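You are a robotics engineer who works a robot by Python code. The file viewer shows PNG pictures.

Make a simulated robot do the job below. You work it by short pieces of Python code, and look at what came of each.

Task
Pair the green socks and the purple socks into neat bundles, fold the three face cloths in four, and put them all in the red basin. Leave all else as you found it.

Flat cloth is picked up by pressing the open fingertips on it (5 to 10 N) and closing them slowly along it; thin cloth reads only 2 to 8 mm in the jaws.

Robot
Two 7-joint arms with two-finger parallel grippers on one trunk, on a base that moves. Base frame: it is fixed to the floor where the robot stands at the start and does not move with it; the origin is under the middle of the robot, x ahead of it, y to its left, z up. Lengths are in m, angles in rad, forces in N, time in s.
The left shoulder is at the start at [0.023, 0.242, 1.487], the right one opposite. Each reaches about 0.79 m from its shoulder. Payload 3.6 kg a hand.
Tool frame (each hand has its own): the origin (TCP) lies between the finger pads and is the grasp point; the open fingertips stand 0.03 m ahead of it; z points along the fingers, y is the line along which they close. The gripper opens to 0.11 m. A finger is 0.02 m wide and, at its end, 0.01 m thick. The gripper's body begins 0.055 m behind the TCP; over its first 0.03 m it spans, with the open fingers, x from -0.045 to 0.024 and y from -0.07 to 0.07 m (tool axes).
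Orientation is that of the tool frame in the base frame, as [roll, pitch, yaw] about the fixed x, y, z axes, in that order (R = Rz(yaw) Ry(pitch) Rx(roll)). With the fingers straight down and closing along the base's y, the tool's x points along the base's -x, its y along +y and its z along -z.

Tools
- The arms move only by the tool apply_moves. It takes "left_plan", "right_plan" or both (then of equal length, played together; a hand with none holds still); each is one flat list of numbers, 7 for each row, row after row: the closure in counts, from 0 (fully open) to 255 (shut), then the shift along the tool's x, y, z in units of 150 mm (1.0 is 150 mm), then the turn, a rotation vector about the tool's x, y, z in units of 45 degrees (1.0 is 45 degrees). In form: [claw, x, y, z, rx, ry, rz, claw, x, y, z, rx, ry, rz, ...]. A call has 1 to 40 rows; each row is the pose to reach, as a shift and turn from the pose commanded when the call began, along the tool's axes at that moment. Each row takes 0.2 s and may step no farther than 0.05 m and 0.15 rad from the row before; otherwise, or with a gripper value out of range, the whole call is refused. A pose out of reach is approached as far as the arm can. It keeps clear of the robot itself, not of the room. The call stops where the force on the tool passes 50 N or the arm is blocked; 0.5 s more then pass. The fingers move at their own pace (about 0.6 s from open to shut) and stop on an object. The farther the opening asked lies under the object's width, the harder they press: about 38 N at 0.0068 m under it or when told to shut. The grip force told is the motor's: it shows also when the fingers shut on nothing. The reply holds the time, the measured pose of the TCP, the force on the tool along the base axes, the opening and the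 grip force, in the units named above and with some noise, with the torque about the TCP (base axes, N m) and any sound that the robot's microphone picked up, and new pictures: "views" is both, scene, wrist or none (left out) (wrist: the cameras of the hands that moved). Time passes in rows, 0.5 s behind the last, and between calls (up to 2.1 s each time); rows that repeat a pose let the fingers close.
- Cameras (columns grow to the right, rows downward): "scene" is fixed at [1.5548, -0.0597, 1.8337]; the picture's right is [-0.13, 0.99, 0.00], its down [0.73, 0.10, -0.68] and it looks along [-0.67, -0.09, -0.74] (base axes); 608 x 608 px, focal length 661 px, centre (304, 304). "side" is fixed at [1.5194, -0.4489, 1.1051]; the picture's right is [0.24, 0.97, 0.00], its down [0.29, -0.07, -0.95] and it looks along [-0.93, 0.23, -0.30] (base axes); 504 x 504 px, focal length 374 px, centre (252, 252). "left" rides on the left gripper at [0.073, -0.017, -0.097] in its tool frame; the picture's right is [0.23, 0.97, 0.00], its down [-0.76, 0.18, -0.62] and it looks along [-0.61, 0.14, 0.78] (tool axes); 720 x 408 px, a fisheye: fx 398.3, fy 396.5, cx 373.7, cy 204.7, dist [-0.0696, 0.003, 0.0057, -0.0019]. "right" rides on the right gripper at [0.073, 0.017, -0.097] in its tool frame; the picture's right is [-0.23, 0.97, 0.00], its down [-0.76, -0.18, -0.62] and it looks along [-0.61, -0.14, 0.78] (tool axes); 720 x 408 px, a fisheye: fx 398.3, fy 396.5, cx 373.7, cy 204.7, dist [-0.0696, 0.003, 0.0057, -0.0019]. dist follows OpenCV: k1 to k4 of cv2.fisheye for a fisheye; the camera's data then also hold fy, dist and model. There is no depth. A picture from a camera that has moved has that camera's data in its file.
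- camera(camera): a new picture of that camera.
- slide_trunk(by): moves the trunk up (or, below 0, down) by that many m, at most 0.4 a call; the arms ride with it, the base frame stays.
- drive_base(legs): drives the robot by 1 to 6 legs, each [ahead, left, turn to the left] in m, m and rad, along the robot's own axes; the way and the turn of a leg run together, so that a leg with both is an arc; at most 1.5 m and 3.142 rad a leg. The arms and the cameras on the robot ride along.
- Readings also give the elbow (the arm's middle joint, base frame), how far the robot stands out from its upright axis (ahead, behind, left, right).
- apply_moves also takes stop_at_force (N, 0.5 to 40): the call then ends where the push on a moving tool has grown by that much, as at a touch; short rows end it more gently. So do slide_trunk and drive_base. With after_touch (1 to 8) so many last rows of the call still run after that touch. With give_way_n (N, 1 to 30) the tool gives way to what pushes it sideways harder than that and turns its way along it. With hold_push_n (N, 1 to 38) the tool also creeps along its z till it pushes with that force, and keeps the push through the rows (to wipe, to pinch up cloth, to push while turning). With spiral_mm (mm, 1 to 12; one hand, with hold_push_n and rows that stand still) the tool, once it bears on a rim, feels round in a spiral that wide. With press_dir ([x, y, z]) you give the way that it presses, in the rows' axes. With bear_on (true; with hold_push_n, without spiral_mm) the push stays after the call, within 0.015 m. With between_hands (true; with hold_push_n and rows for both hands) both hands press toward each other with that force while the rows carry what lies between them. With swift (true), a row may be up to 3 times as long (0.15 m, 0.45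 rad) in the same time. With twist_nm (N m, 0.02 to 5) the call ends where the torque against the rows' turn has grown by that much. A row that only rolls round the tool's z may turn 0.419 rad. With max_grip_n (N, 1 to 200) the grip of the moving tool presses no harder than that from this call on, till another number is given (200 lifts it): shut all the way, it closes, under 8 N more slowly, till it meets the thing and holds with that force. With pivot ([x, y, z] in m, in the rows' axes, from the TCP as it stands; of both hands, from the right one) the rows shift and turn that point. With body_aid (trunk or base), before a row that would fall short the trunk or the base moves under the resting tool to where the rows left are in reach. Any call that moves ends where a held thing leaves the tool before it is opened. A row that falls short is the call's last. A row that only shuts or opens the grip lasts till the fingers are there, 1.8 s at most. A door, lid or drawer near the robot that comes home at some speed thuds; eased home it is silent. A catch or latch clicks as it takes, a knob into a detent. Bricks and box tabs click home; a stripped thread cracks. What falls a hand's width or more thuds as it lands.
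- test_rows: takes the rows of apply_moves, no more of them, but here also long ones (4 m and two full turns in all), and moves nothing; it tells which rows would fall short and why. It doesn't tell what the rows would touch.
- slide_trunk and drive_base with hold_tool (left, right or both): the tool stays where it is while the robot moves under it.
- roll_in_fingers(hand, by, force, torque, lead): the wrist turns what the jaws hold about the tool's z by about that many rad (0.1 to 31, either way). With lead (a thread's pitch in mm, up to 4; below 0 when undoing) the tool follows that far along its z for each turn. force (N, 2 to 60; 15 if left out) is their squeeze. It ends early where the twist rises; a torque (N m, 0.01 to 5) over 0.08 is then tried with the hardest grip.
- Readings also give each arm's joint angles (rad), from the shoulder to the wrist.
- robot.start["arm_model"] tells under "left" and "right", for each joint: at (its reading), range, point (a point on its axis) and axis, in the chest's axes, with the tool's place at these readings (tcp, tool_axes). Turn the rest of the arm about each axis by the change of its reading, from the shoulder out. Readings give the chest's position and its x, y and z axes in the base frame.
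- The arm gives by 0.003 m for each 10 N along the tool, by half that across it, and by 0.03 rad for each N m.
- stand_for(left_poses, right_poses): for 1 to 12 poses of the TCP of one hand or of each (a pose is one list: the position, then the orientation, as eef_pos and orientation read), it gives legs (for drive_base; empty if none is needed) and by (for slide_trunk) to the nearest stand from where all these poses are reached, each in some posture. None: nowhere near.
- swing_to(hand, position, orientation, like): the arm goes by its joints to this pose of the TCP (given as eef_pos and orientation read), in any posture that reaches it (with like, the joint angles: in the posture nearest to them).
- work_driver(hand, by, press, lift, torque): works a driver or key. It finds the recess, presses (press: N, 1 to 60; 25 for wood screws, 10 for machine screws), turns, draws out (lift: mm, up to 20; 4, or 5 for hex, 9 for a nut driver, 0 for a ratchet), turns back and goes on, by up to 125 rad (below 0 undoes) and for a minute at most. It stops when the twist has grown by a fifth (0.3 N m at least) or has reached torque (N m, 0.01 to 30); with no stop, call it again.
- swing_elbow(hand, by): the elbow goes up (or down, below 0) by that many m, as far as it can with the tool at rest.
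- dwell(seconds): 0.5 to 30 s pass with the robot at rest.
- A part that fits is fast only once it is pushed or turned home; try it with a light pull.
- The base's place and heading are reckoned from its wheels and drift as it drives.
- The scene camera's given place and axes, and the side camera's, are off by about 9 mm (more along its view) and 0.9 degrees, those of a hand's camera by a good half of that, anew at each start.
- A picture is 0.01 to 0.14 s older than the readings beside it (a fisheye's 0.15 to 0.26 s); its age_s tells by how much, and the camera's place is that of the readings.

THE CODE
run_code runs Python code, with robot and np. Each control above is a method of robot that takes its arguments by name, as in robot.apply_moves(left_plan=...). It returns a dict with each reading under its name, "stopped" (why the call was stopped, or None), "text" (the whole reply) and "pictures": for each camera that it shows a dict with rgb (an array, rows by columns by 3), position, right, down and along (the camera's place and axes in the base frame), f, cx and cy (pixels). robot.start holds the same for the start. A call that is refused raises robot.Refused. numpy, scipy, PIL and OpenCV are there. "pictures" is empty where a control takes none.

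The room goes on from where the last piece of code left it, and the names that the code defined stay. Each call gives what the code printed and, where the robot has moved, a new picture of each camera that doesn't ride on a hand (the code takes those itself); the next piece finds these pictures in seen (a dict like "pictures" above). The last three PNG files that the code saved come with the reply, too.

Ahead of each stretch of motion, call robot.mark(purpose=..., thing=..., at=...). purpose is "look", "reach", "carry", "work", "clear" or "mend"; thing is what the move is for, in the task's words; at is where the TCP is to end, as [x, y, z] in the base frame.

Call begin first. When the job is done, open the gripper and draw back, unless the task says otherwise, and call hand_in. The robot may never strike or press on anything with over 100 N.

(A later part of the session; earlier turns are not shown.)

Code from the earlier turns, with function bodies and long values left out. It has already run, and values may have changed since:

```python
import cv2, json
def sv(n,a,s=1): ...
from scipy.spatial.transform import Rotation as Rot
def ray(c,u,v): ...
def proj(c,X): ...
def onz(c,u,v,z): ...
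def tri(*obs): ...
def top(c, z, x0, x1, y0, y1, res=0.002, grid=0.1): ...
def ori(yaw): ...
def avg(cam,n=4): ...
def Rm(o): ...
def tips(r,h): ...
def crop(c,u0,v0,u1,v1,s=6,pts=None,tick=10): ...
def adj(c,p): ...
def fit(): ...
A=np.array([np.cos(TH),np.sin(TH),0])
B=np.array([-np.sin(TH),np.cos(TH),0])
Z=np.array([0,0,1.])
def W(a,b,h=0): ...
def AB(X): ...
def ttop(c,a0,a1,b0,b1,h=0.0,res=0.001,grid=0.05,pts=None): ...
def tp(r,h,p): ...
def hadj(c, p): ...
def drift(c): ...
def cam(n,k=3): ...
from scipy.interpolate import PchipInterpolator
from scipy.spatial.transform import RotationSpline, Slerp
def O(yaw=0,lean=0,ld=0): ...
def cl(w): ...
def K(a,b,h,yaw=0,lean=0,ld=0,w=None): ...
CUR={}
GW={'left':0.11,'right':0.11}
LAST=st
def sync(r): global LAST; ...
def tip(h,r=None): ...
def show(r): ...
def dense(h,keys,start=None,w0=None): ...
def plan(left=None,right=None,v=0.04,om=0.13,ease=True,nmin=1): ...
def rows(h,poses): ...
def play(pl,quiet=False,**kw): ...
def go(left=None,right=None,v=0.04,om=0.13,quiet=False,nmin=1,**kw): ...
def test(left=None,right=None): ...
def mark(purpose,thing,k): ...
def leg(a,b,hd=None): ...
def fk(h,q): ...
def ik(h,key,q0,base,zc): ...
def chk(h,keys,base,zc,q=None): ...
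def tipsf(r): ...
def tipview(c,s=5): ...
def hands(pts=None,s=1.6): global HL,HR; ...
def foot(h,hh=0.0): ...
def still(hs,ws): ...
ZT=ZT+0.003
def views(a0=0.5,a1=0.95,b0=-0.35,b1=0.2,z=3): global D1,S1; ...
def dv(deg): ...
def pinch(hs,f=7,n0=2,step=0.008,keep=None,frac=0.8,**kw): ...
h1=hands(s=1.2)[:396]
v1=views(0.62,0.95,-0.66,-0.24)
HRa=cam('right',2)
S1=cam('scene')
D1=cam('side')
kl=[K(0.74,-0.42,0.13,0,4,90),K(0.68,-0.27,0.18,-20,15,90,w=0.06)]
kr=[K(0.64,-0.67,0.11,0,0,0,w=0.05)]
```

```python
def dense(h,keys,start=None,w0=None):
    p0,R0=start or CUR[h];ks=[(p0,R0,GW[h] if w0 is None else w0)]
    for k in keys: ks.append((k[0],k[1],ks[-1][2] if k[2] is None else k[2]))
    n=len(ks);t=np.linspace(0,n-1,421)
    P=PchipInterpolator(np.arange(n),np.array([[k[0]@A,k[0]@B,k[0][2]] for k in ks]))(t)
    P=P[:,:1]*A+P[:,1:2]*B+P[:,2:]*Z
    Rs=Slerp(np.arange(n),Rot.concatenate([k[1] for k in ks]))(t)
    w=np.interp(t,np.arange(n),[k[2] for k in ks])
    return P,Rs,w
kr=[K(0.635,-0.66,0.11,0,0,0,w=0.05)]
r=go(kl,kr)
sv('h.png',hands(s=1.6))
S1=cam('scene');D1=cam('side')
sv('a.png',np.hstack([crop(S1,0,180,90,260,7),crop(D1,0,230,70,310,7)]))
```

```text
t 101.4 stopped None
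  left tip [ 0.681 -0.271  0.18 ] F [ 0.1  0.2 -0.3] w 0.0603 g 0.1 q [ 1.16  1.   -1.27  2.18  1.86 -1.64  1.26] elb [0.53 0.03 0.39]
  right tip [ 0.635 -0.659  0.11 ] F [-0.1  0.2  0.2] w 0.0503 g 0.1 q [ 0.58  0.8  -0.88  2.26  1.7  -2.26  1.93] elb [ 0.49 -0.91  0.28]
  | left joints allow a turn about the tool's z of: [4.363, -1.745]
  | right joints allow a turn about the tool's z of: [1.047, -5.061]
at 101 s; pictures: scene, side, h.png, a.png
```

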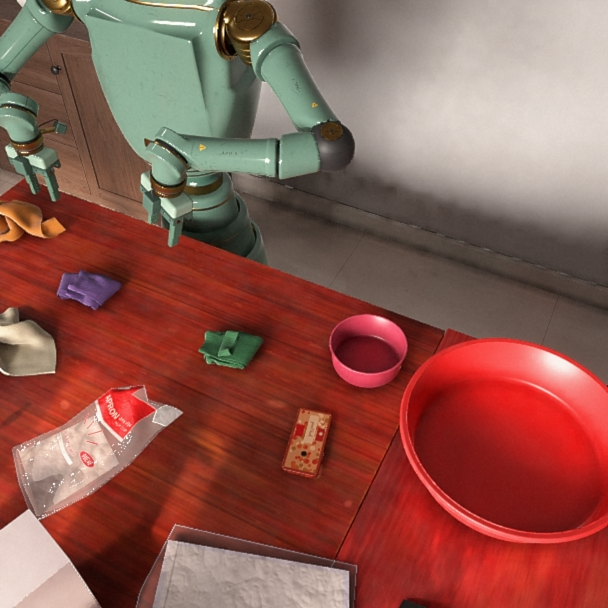

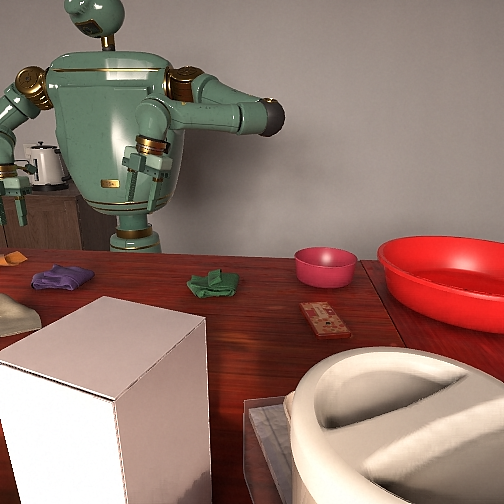

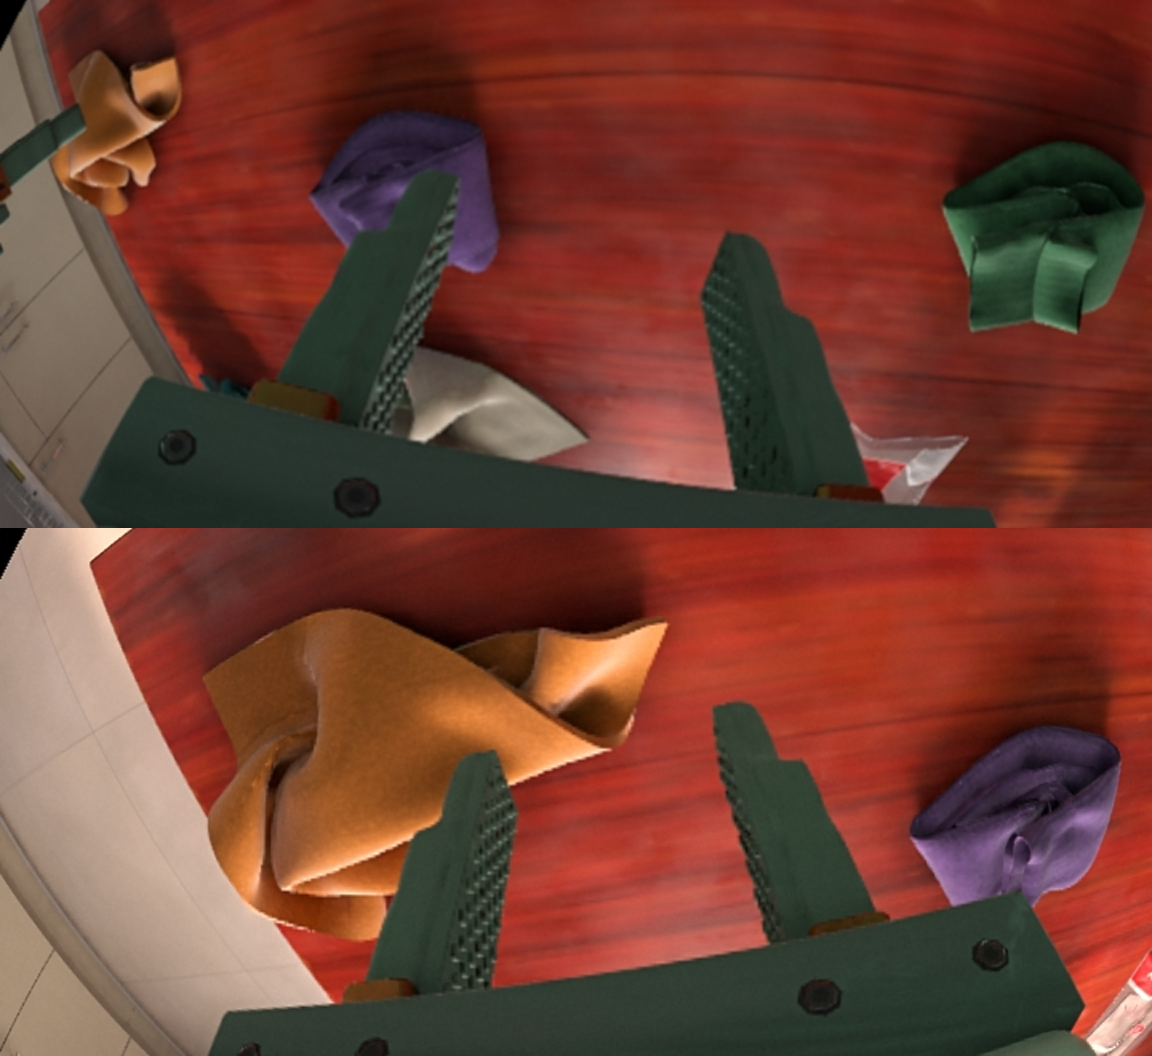

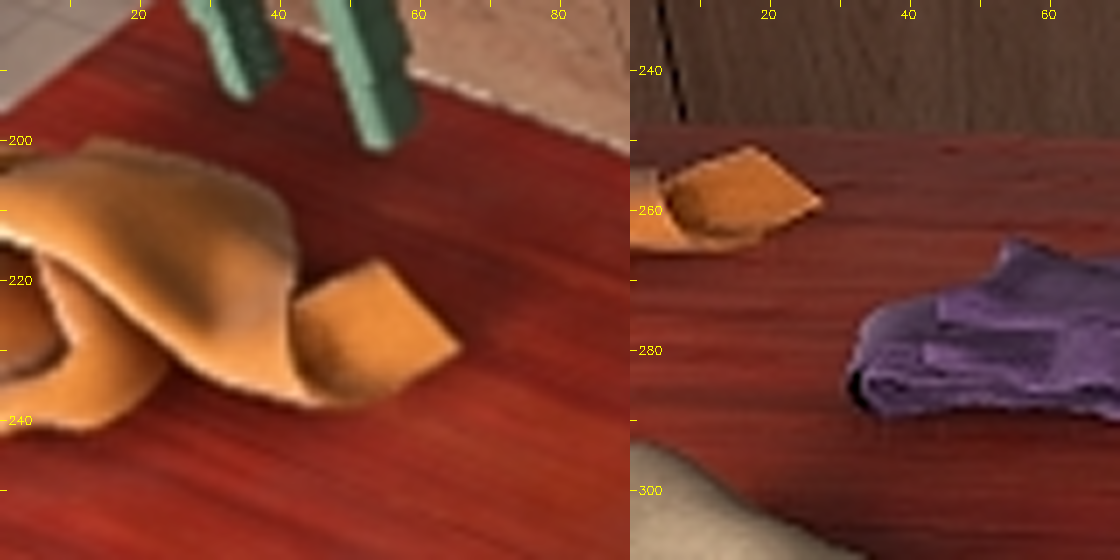

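```python
s=1.6
def T3(*o):
    X,e=tri(*o);return AB(X).round(3),np.round(e,3)
print('c1',T3((HR,667/s,(622-528)/s),(HL,177/s,57/s),(S1,65.5,229.5)),T3((HR,667/s,(622-528)/s),(HL,177/s,57/s)))
print('bend',T3((HR,541/s,(628-528)/s),(HL,132/s,65/s),(S1,54.5,217.5)))
print('hem',T3((HR,610/s,(748-528)/s),(HL,163/s,122/s),(S1,44,237)))
for h in(0,0.01,0.02,0.04):
    X=onz(HR,205/s,(678-528)/s,ZT+h);print(h,AB(X),proj(HL,X),proj(S1,X),proj(HRa,X))
sv('a.png',crop(HR,110,30,440,280,4))
sv('b.png',np.hstack([crop(HL,20,20,130,150,6),cv2.resize(crop(HRa,160,0,390,135,4),(920,780))]))
sv('c.png',ttop(HR,0.52,0.8,-0.92,-0.6,0.02,0.0004,0.02))
```

```text
c1 (array([ 0.633, -0.635,  0.004]), array([0.005, 0.007, 0.004])) (array([ 0.634, -0.635, -0.001]), array([0.005, 0.005]))
bend (array([ 0.621, -0.679,  0.018]), array([0.006, 0.006, 0.003]))
hem (array([ 0.679, -0.666,  0.01 ]), array([0.006, 0.004, 0.002]))
0 [ 0.6033 -0.8452  0.    ] [40.0844 54.1989] [ 11.5904 201.899 ] [186.4215 -45.6989]
0.01 [ 0.6015 -0.8368  0.01  ] [37.0946 54.8593] [ 13.2616 199.3818] [189.2965 -51.1616]
0.02 [ 0.5997 -0.8285  0.02  ] [34.0058 55.5542] [ 14.9498 196.8387] [192.4524 -57.0313]
0.04 [ 0.596  -0.8118  0.04  ] [27.5134 57.0567] [ 18.3785 191.6738] [199.7727 -70.1679]
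at 101 s; pictures: a.png, b.png, c.png
```

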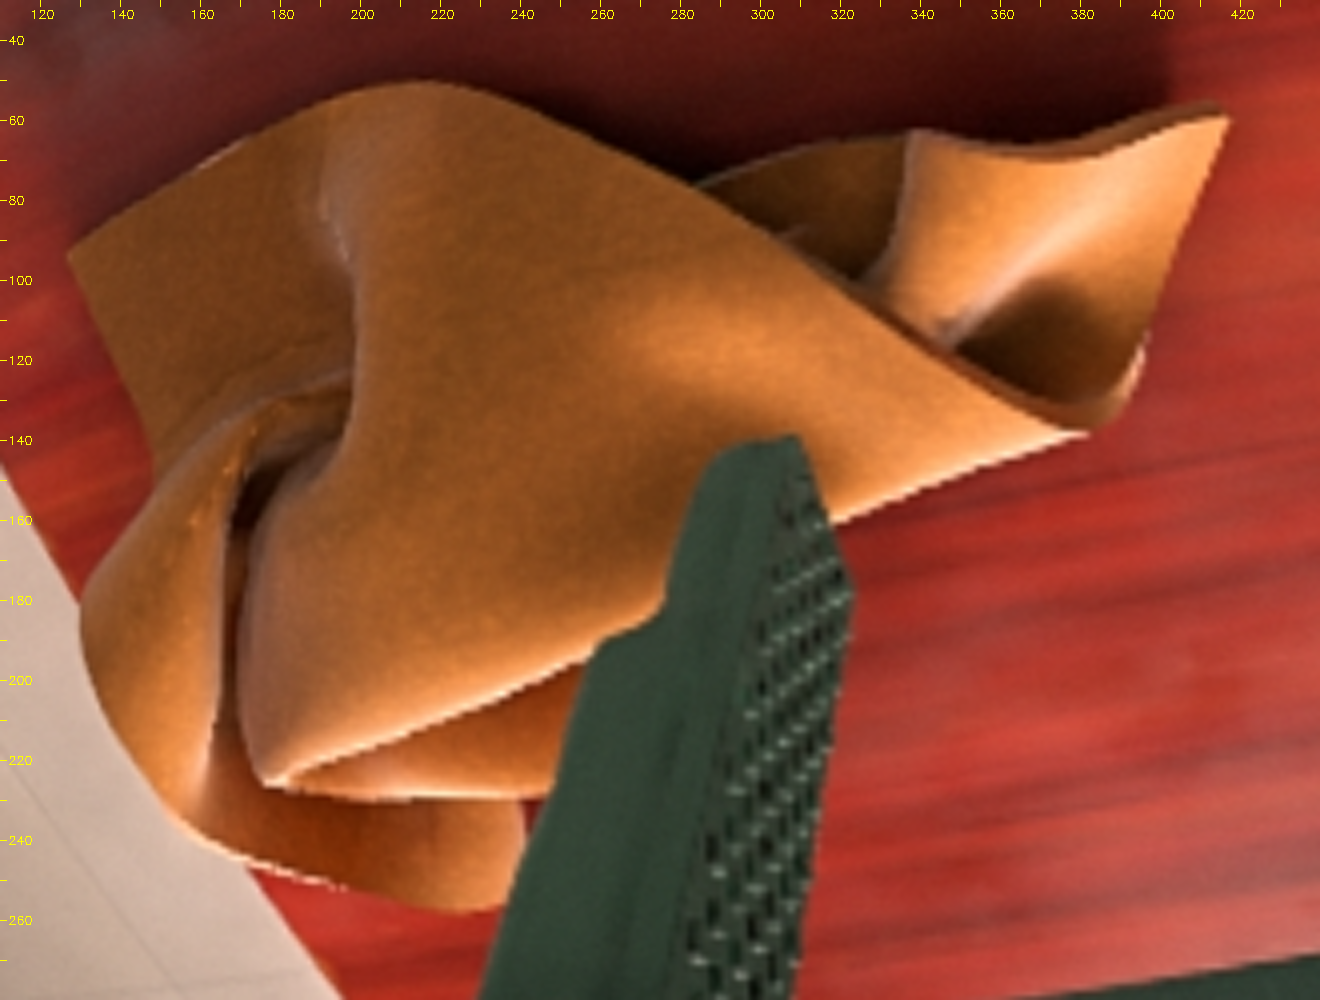

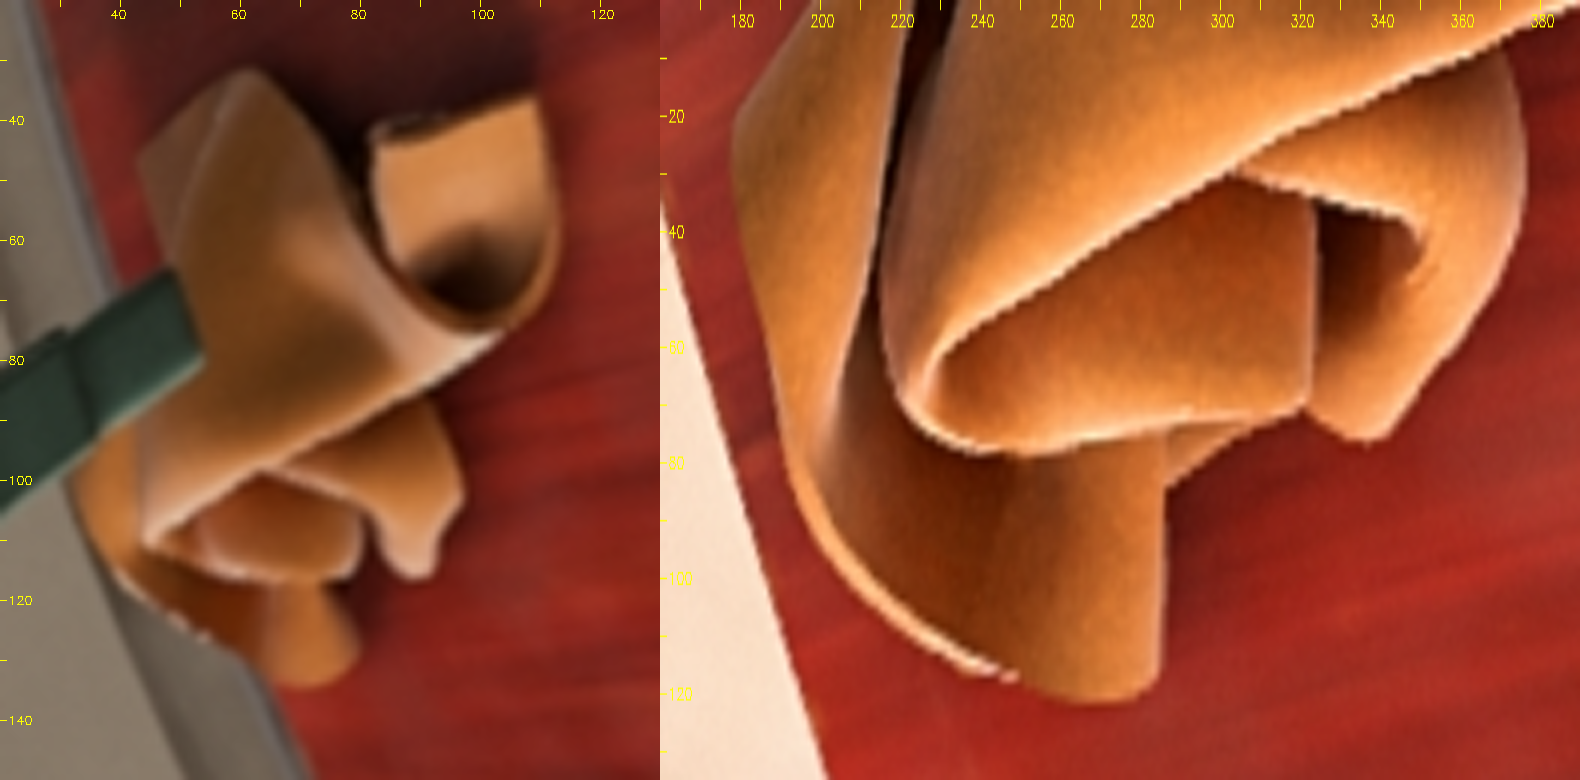

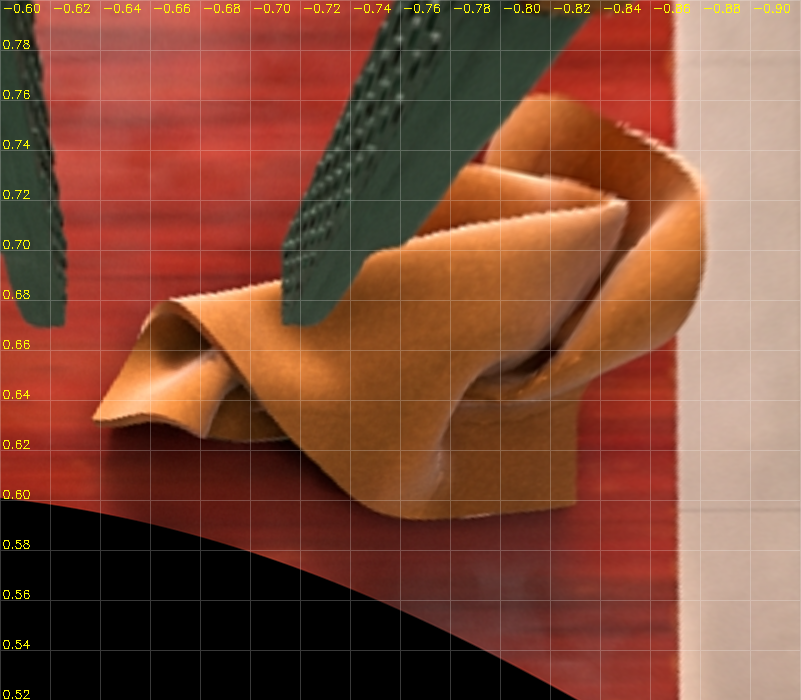

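```python
kr=[K(0.62,-0.76,0.13,65,0,0),K(0.609,-0.835,0.09,120,0,0),K(0.609,-0.835,0.0,135,3,-135,w=0.044)]
for ln in(4,15):
    kl=[K(0.66,-0.45,0.16,0,10,100),K(0.637,-0.63,0.08,20,ln,110),K(0.636,-0.645,0.0,20,ln,110,w=0.04)]
    test(kl,kr)
print(LAST['stands out'],LAST['chest position'])
```

```text
every row is in reach
every row is in reach
[0.44, 0.32, 0.56, 0.52] [0.1741, -0.5452, 1.2241]
at 101 s; pictures: scene, side
```

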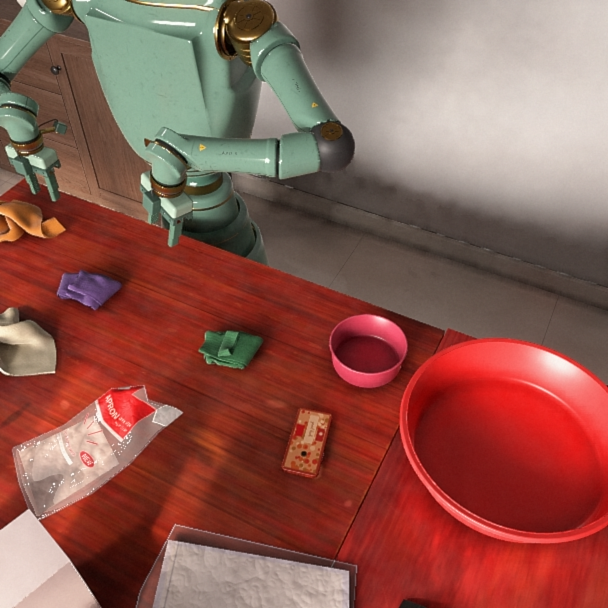

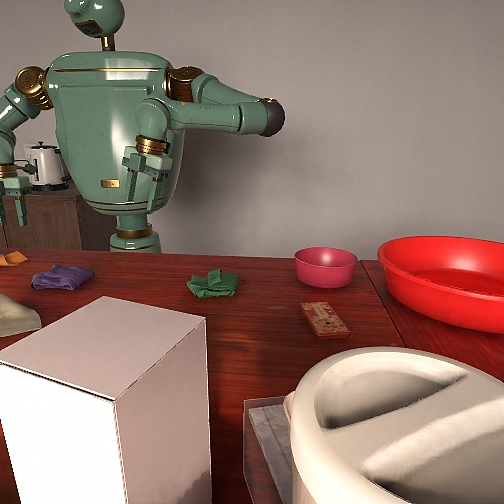

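```python
kr=[K(0.62,-0.76,0.125,60,0,0),K(0.609,-0.83,0.10,112,0,0),K(0.609,-0.836,0.055,135,3,-135,w=0.044)]
kl=[K(0.66,-0.42,0.16,0,10,100),K(0.64,-0.59,0.11,16,8,110),K(0.635,-0.642,0.055,20,6,110,w=0.04)]
mark('reach','orange face cloth',K(0.635,-0.642,0.0,20))
r=go(kl,kr)
sv('h.png',hands(foot('left',0.002)+foot('right',0.002),s=1.6))
```

```text
t 106.5 stopped None
  left tip [ 0.633 -0.642  0.056] F [ 0.1 -0.2 -0.2] w 0.0403 g 0.0 q [ 1.09 -0.3  -1.66  1.22  1.46 -1.65  2.41] elb [ 0.6  -0.33  0.32]
  right tip [ 0.609 -0.836  0.055] F [0.1 0.5 0.2] w 0.0444 g 0.1 q [-0.17  1.19 -0.24  2.12  1.42 -1.53 -1.29] elb [ 0.36 -0.99  0.36]
  | left joints allow a turn about the tool's z of: [5.411, -0.524]
  | right joints allow a turn about the tool's z of: [4.363, -1.745]
at 107 s; pictures: scene, side, h.png
```

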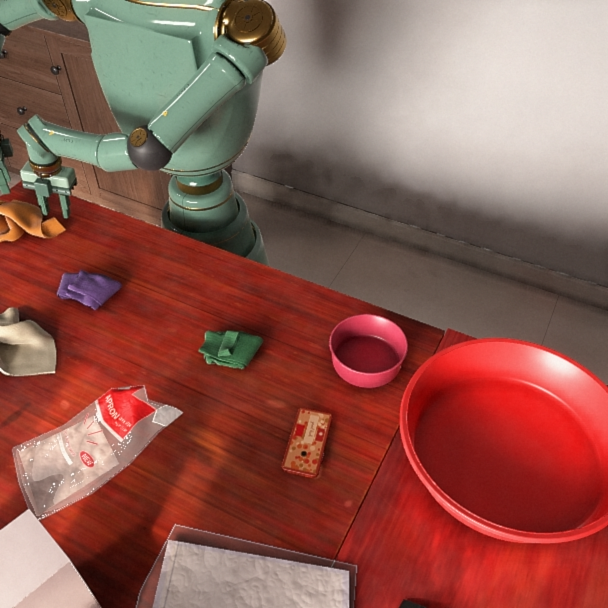

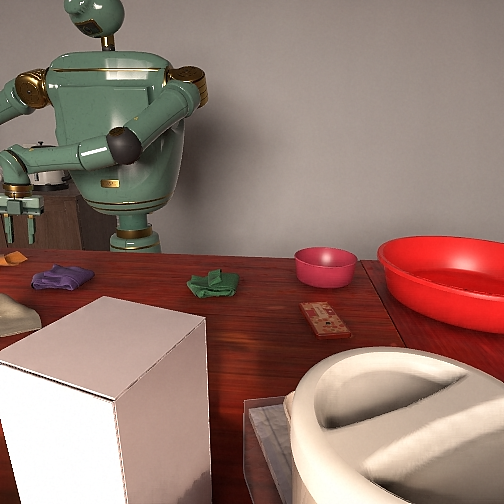

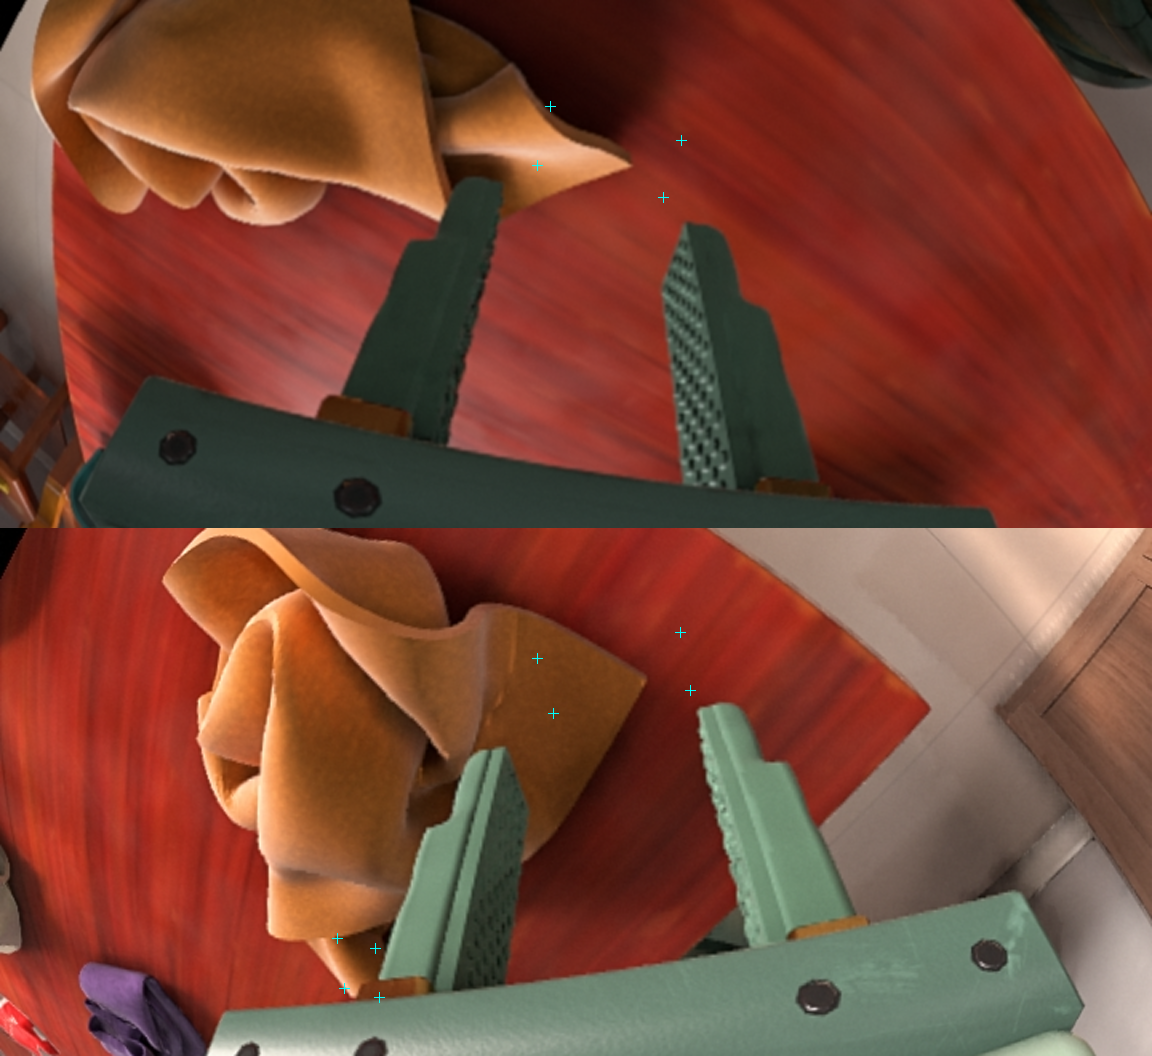

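```python
r=go([K(0.637,-0.644,0.008,20,5,110)],[K(0.611,-0.834,0.010,135,3,-135)],v=0.025,quiet=True)
r=pinch(['left','right'],f=8,n0=3,keep={'left':-70,'right':45},frac=0.6,max_grip_n=25)
sv('h.png',hands(s=1.6))
```

```text
t 110.1 stopped stopped in row 9 (left hand): the held thing left the tool; the commanded pose is now the measured one
  left tip [ 0.64  -0.653  0.001] F [-0.2  0.2  2.8] w 0.007 g 0.6 q [ 0.99 -0.41 -1.68  0.91  1.36 -1.48  2.21] elb [ 0.57 -0.36  0.3 ]
  right tip [ 0.619 -0.825  0.006] F [0.  0.6 3. ] w 0.0048 g 12.8 q [-0.07  1.02 -0.34  1.98  1.3  -1.54 -1.36] elb [ 0.36 -0.96  0.31]
  | left hand out of reach, approached as far as the arm can: row 8 (row 8: joint 2 at its end (1 is at the shoulder); short by 0.001 m and 0.0 rad)
  | left joints allow a turn about the tool's z of: [5.061, 0.0]
  | right joints allow a turn about the tool's z of: [4.887, -1.571]
  | stopped in row 9 (left hand): the held thing left the tool; the commanded pose is now the measured one
at 111 s; pictures: scene, side, h.png
```

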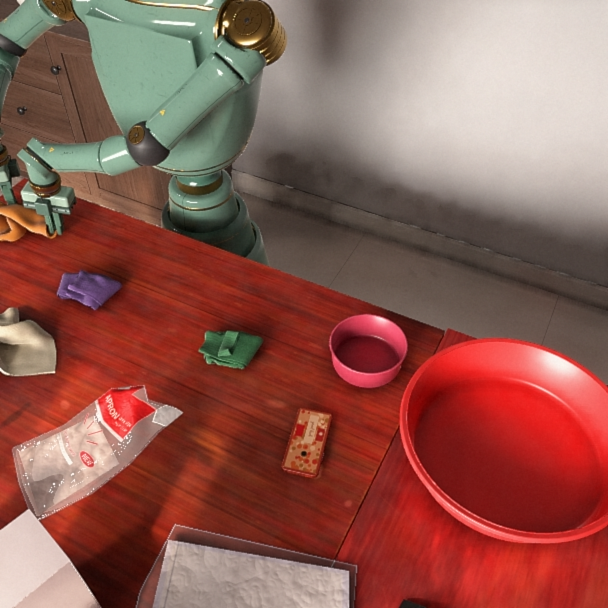

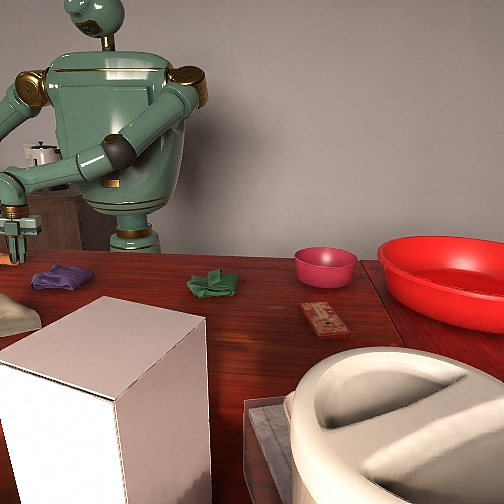

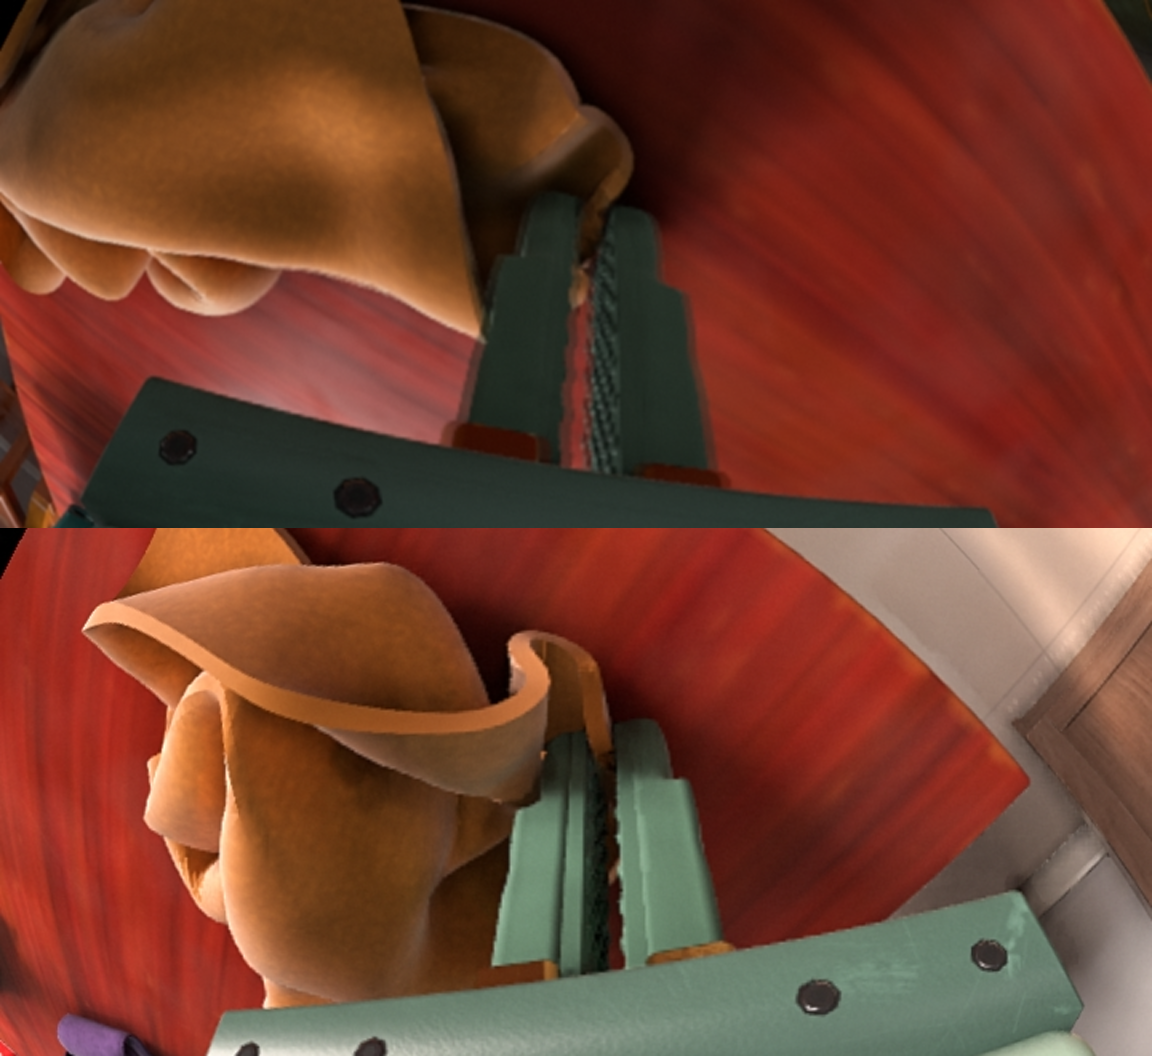

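```python
GW['left']=GW['right']=0.0
kl=[K(0.638,-0.64,0.06,8,10,100,w=0.0),K(0.63,-0.595,0.15,-25,22,95),K(0.615,-0.49,0.27,-65,36,90),K(0.60,-0.375,0.33,-90,45,90)]
kr=[K(0.62,-0.822,0.07,131,6,-110,w=0.0),K(0.62,-0.795,0.16,120,20,-95),K(0.612,-0.705,0.275,103,36,-90),K(0.60,-0.605,0.33,90,45,-90)]
test(kl,kr)
mark('work','orange face cloth',kl[-1])
pl=plan(kl,kr,0.035)
for h in pl: pl[h]=[(CUR[h][0],CUR[h][1],0.0)]+pl[h]
r=play(pl,max_grip_n=30)
def views(a0=0.5,a1=0.95,b0=-0.35,b1=0.2,hh=0.15,wd=700):
    global S1,D1
    S1=cam('scene');D1=cam('side');out=[]
    for c in(S1,D1):
        uv=proj(c,np.array([W(a,b,h) for a in(a0,a1) for b in(b0,b1) for h in(0,hh)]))
        n=c['rgb'].shape[0];u0,v0=np.clip(uv.min(0),0,n).astype(int);u1,v1=np.clip(uv.max(0),0,n).astype(int)
        sc=min(wd/(u1-u0),900/(v1-v0));out.append(crop(c,u0,v0,u1,v1,sc))
    H=max(o.shape[0] for o in out)
    return np.hstack([np.pad(o,((0,H-o.shape[0]),(0,0),(0,0))) for o in out])
sv('v.png',views(0.5,0.75,-0.7,-0.28,0.4));sv('h.png',hands(s=1.2))
```

```text
every row is in reach
t 115.5 stopped None
  left tip [ 0.603 -0.376  0.33 ] F [-0.8 -0.4 -0.1] w 0.0026 g 38.2 q [ 1.19  1.06 -1.    2.51  2.05 -1.25  0.11] elb [0.52 0.05 0.41]
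  right tip [ 0.601 -0.606  0.328] F [1.5 0.4 0.1] w 0.0037 g 38.5 q [-0.45  1.84  0.49  2.51  2.4  -0.8  -0.61] elb [ 0.44 -0.99  0.55]
  | left joints allow a turn about the tool's z of: [4.014, -2.967]
  | right joints allow a turn about the tool's z of: [4.189, -2.618]
at 118 s; pictures: scene, side, v.png, h.png
```

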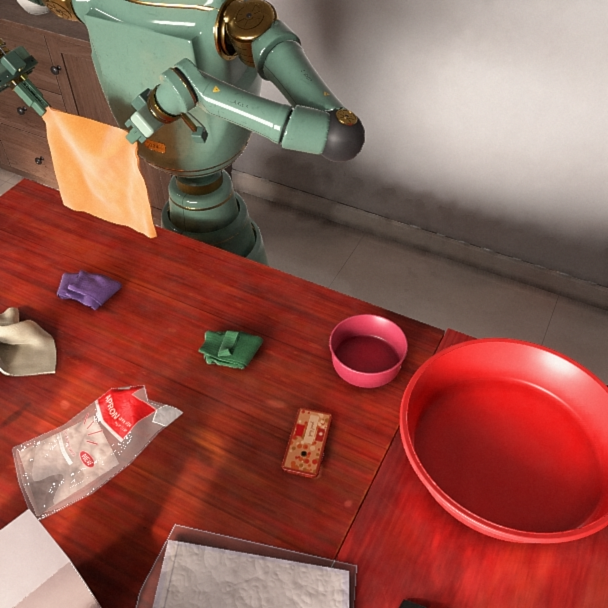

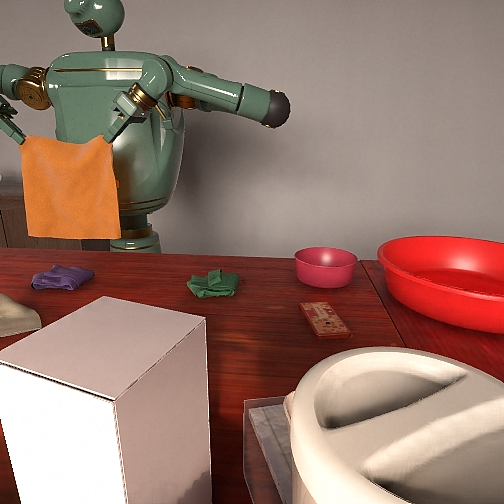

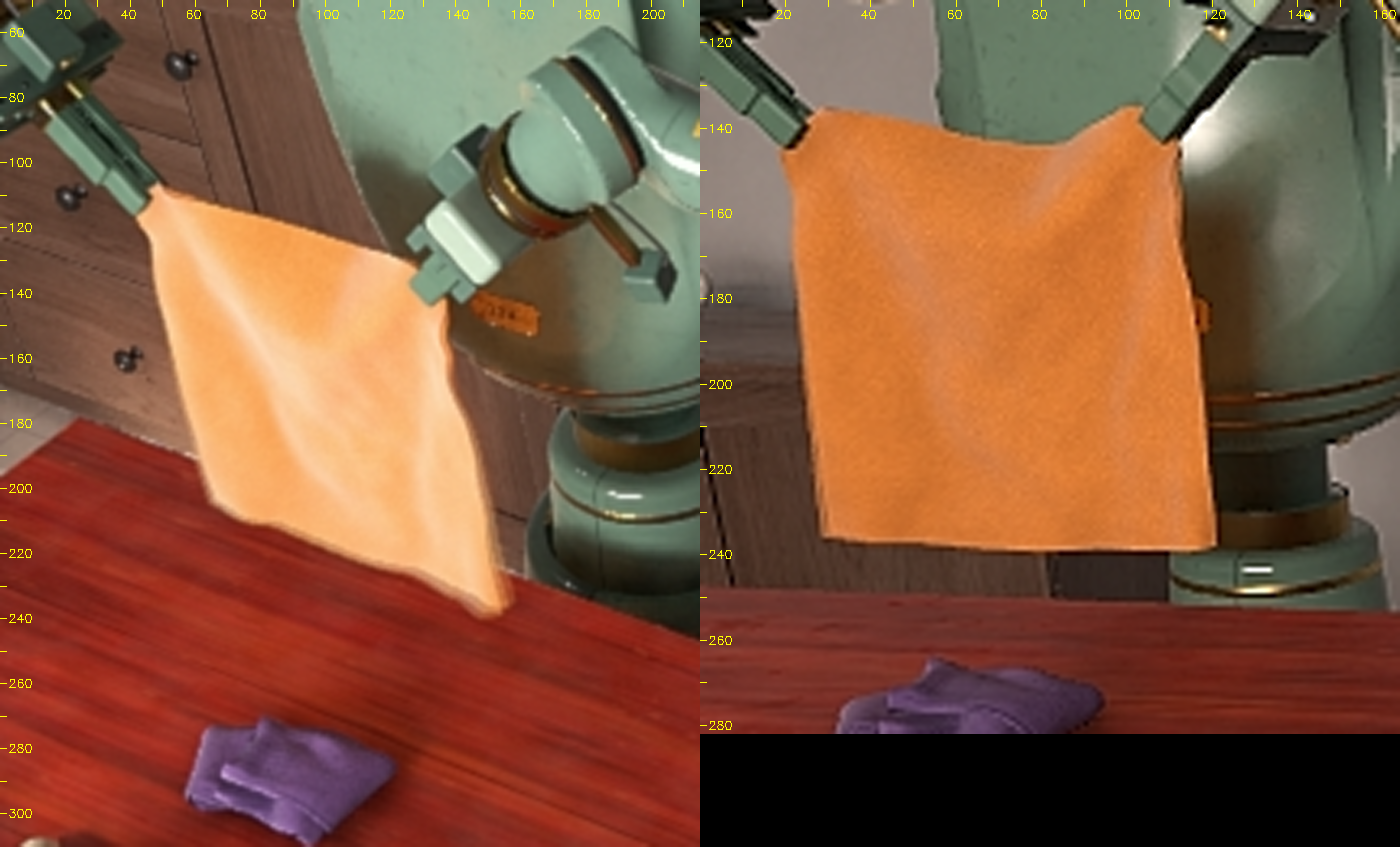

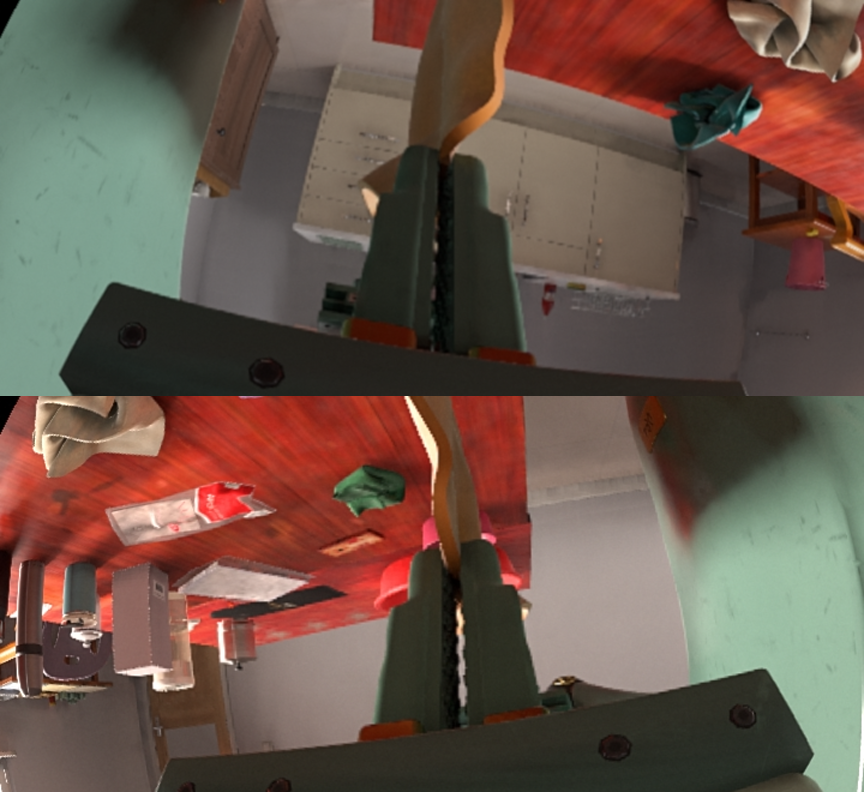

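```python
sv('v.png',views(0.5,0.75,-0.7,-0.28,0.4))
print(T3((S1,65.5,205),(D1,29,236)),T3((S1,154,238),(D1,121,238.5)))
def onA(c,u,v,a):
    o,d=ray(c,u,v);return AB(o+d*(a-o@A)/(d@A))
print(onA(D1,29,236,0.6),onA(D1,121,238.5,0.6),onA(D1,23,143,0.6),onA(D1,107,141,0.6))
def two(a,h,bc,sep,lean,fw=0,w=None,da=0):
    o=[]
    for s in(1,-1):
        R=Rot.from_rotvec(B*np.radians(fw))*O(-90*s,lean,90*s)
        o.append((W(a+s*da,bc+s*sep/2,h)-R.apply([0,0,0.03]),R,w))
    return o
def tw(lst): return [k[0] for k in lst],[k[1] for k in lst]
ks=[two(0.555,0.29,-0.49,0.238,45),two(0.555,0.262,-0.49,0.238,45),two(0.62,0.215,-0.49,0.238,42),two(0.70,0.13,-0.49,0.238,38),two(0.66,0.09,-0.49,0.238,35),two(0.57,0.02,-0.49,0.238,30)]
test(*tw(ks))
```

```text
(array([ 0.61 , -0.636,  0.07 ]), array([0.001, 0.001])) (array([ 0.615, -0.365,  0.074]), array([0.002, 0.002]))
[ 0.6    -0.6445  0.0676] [ 0.6    -0.3698  0.0684] [ 0.6    -0.6127  0.3262] [ 0.6    -0.3795  0.3331]
left hand would fall short: row 1, 2, 3 (row 1: joint 4 at its end (1 is at the shoulder); short by 0.035 m and 0.0 rad; another posture of the arm reaches the last pose; with body_aid the robot looks for a place from which the rows are in reach)
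right hand would fall short: row 1, 2, 3, 6, 7, 8, 9 (row 1: joint 4 at its end (1 is at the shoulder); short by 0.031 m and 0.0 rad; another posture of the arm reaches the last pose; with body_aid the robot looks for a place from which the rows are in reach)
at 118 s; pictures: scene, side, v.png
```

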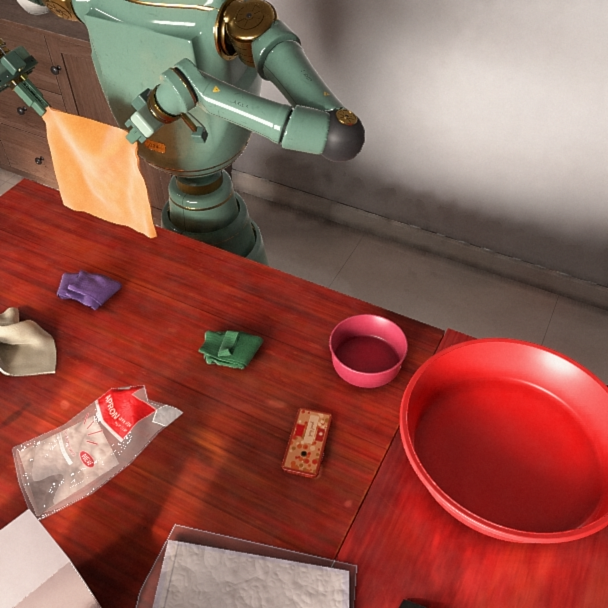

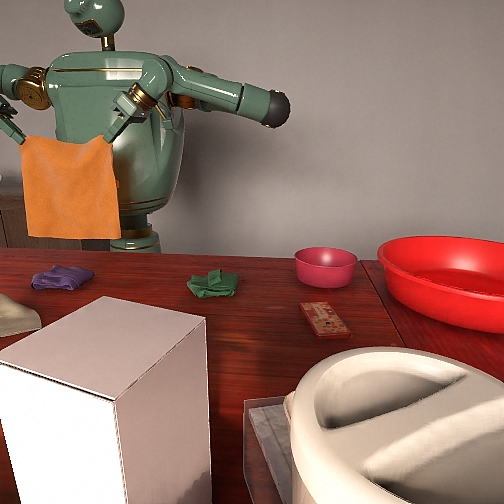

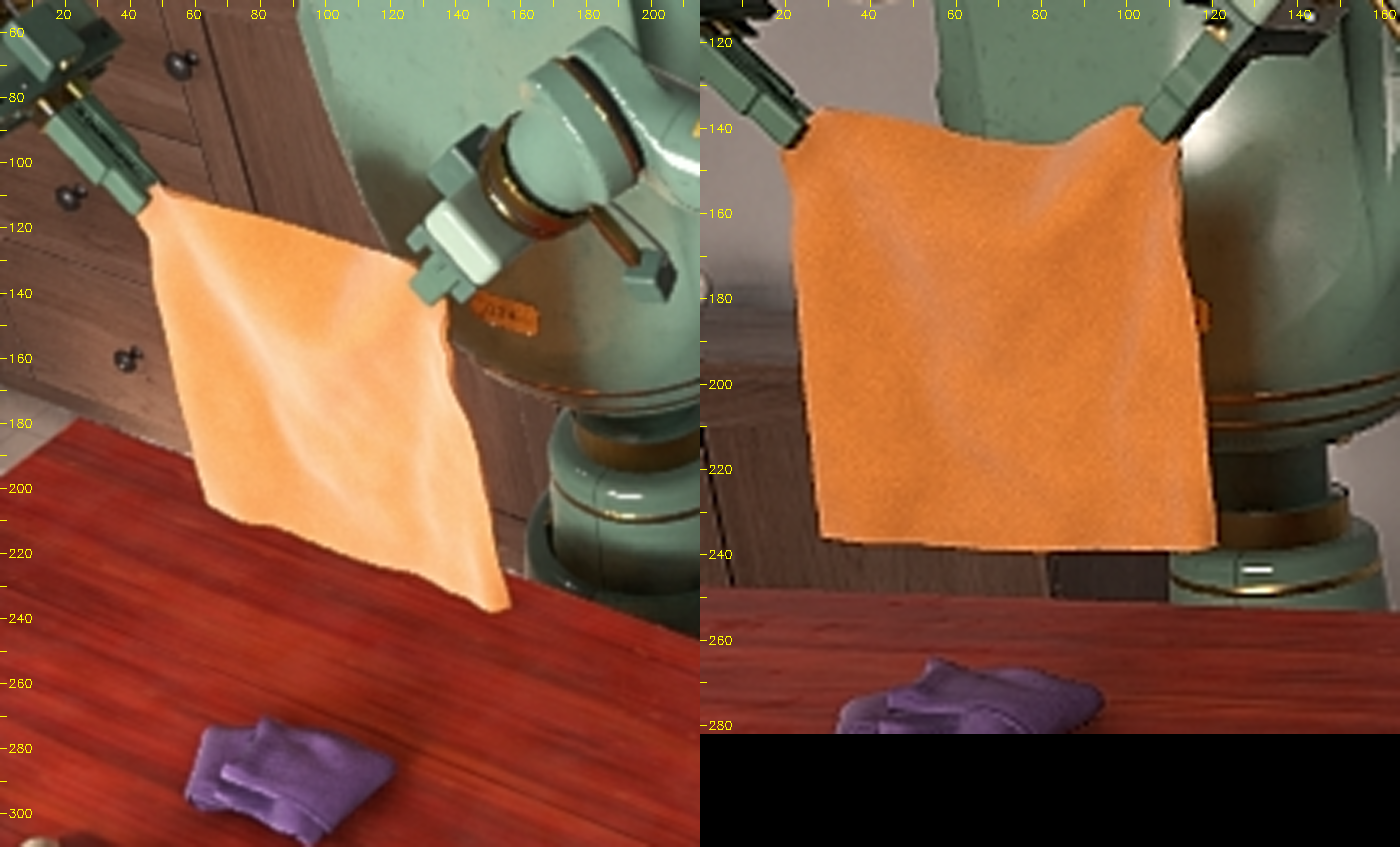

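```python
mark('carry','orange face cloth',two(0.70,0.125,-0.495,0.24,38)[0])
r=robot.drive_base(legs=[[-0.075,0,0]]);sync(r);show(r)
ks=[two(0.532,0.285,-0.495,0.24,44),two(0.545,0.255,-0.495,0.24,43),two(0.615,0.198,-0.495,0.24,41),two(0.70,0.125,-0.495,0.24,38)]
test(*tw(ks+[two(0.66,0.09,-0.49,0.238,35),two(0.56,0.02,-0.49,0.238,30)]))
sv('v.png',views(0.5,0.75,-0.7,-0.28,0.4))
```

```text
t 119.6 stopped None
  left tip [ 0.53  -0.376  0.33 ] F [-0.5 -0.4  0.2] w 0.0026 g 38.0 q [ 1.19  1.06 -1.    2.51  2.05 -1.25  0.11] elb [0.44 0.05 0.41]
  right tip [ 0.527 -0.606  0.329] F [1.5 0.3 0.1] w 0.0037 g 37.6 q [-0.44  1.85  0.49  2.51  2.4  -0.8  -0.6 ] elb [ 0.37 -1.    0.55]
right hand would fall short: row 5, 6, 7, 8, 9 (row 5: joint 1, 5 at its end (1 is at the shoulder); short by 0.018 m and 0.0 rad; another posture of the arm reaches the last pose; with body_aid the robot looks for a place from which the rows are in reach)
at 124 s; pictures: scene, side, v.png
```

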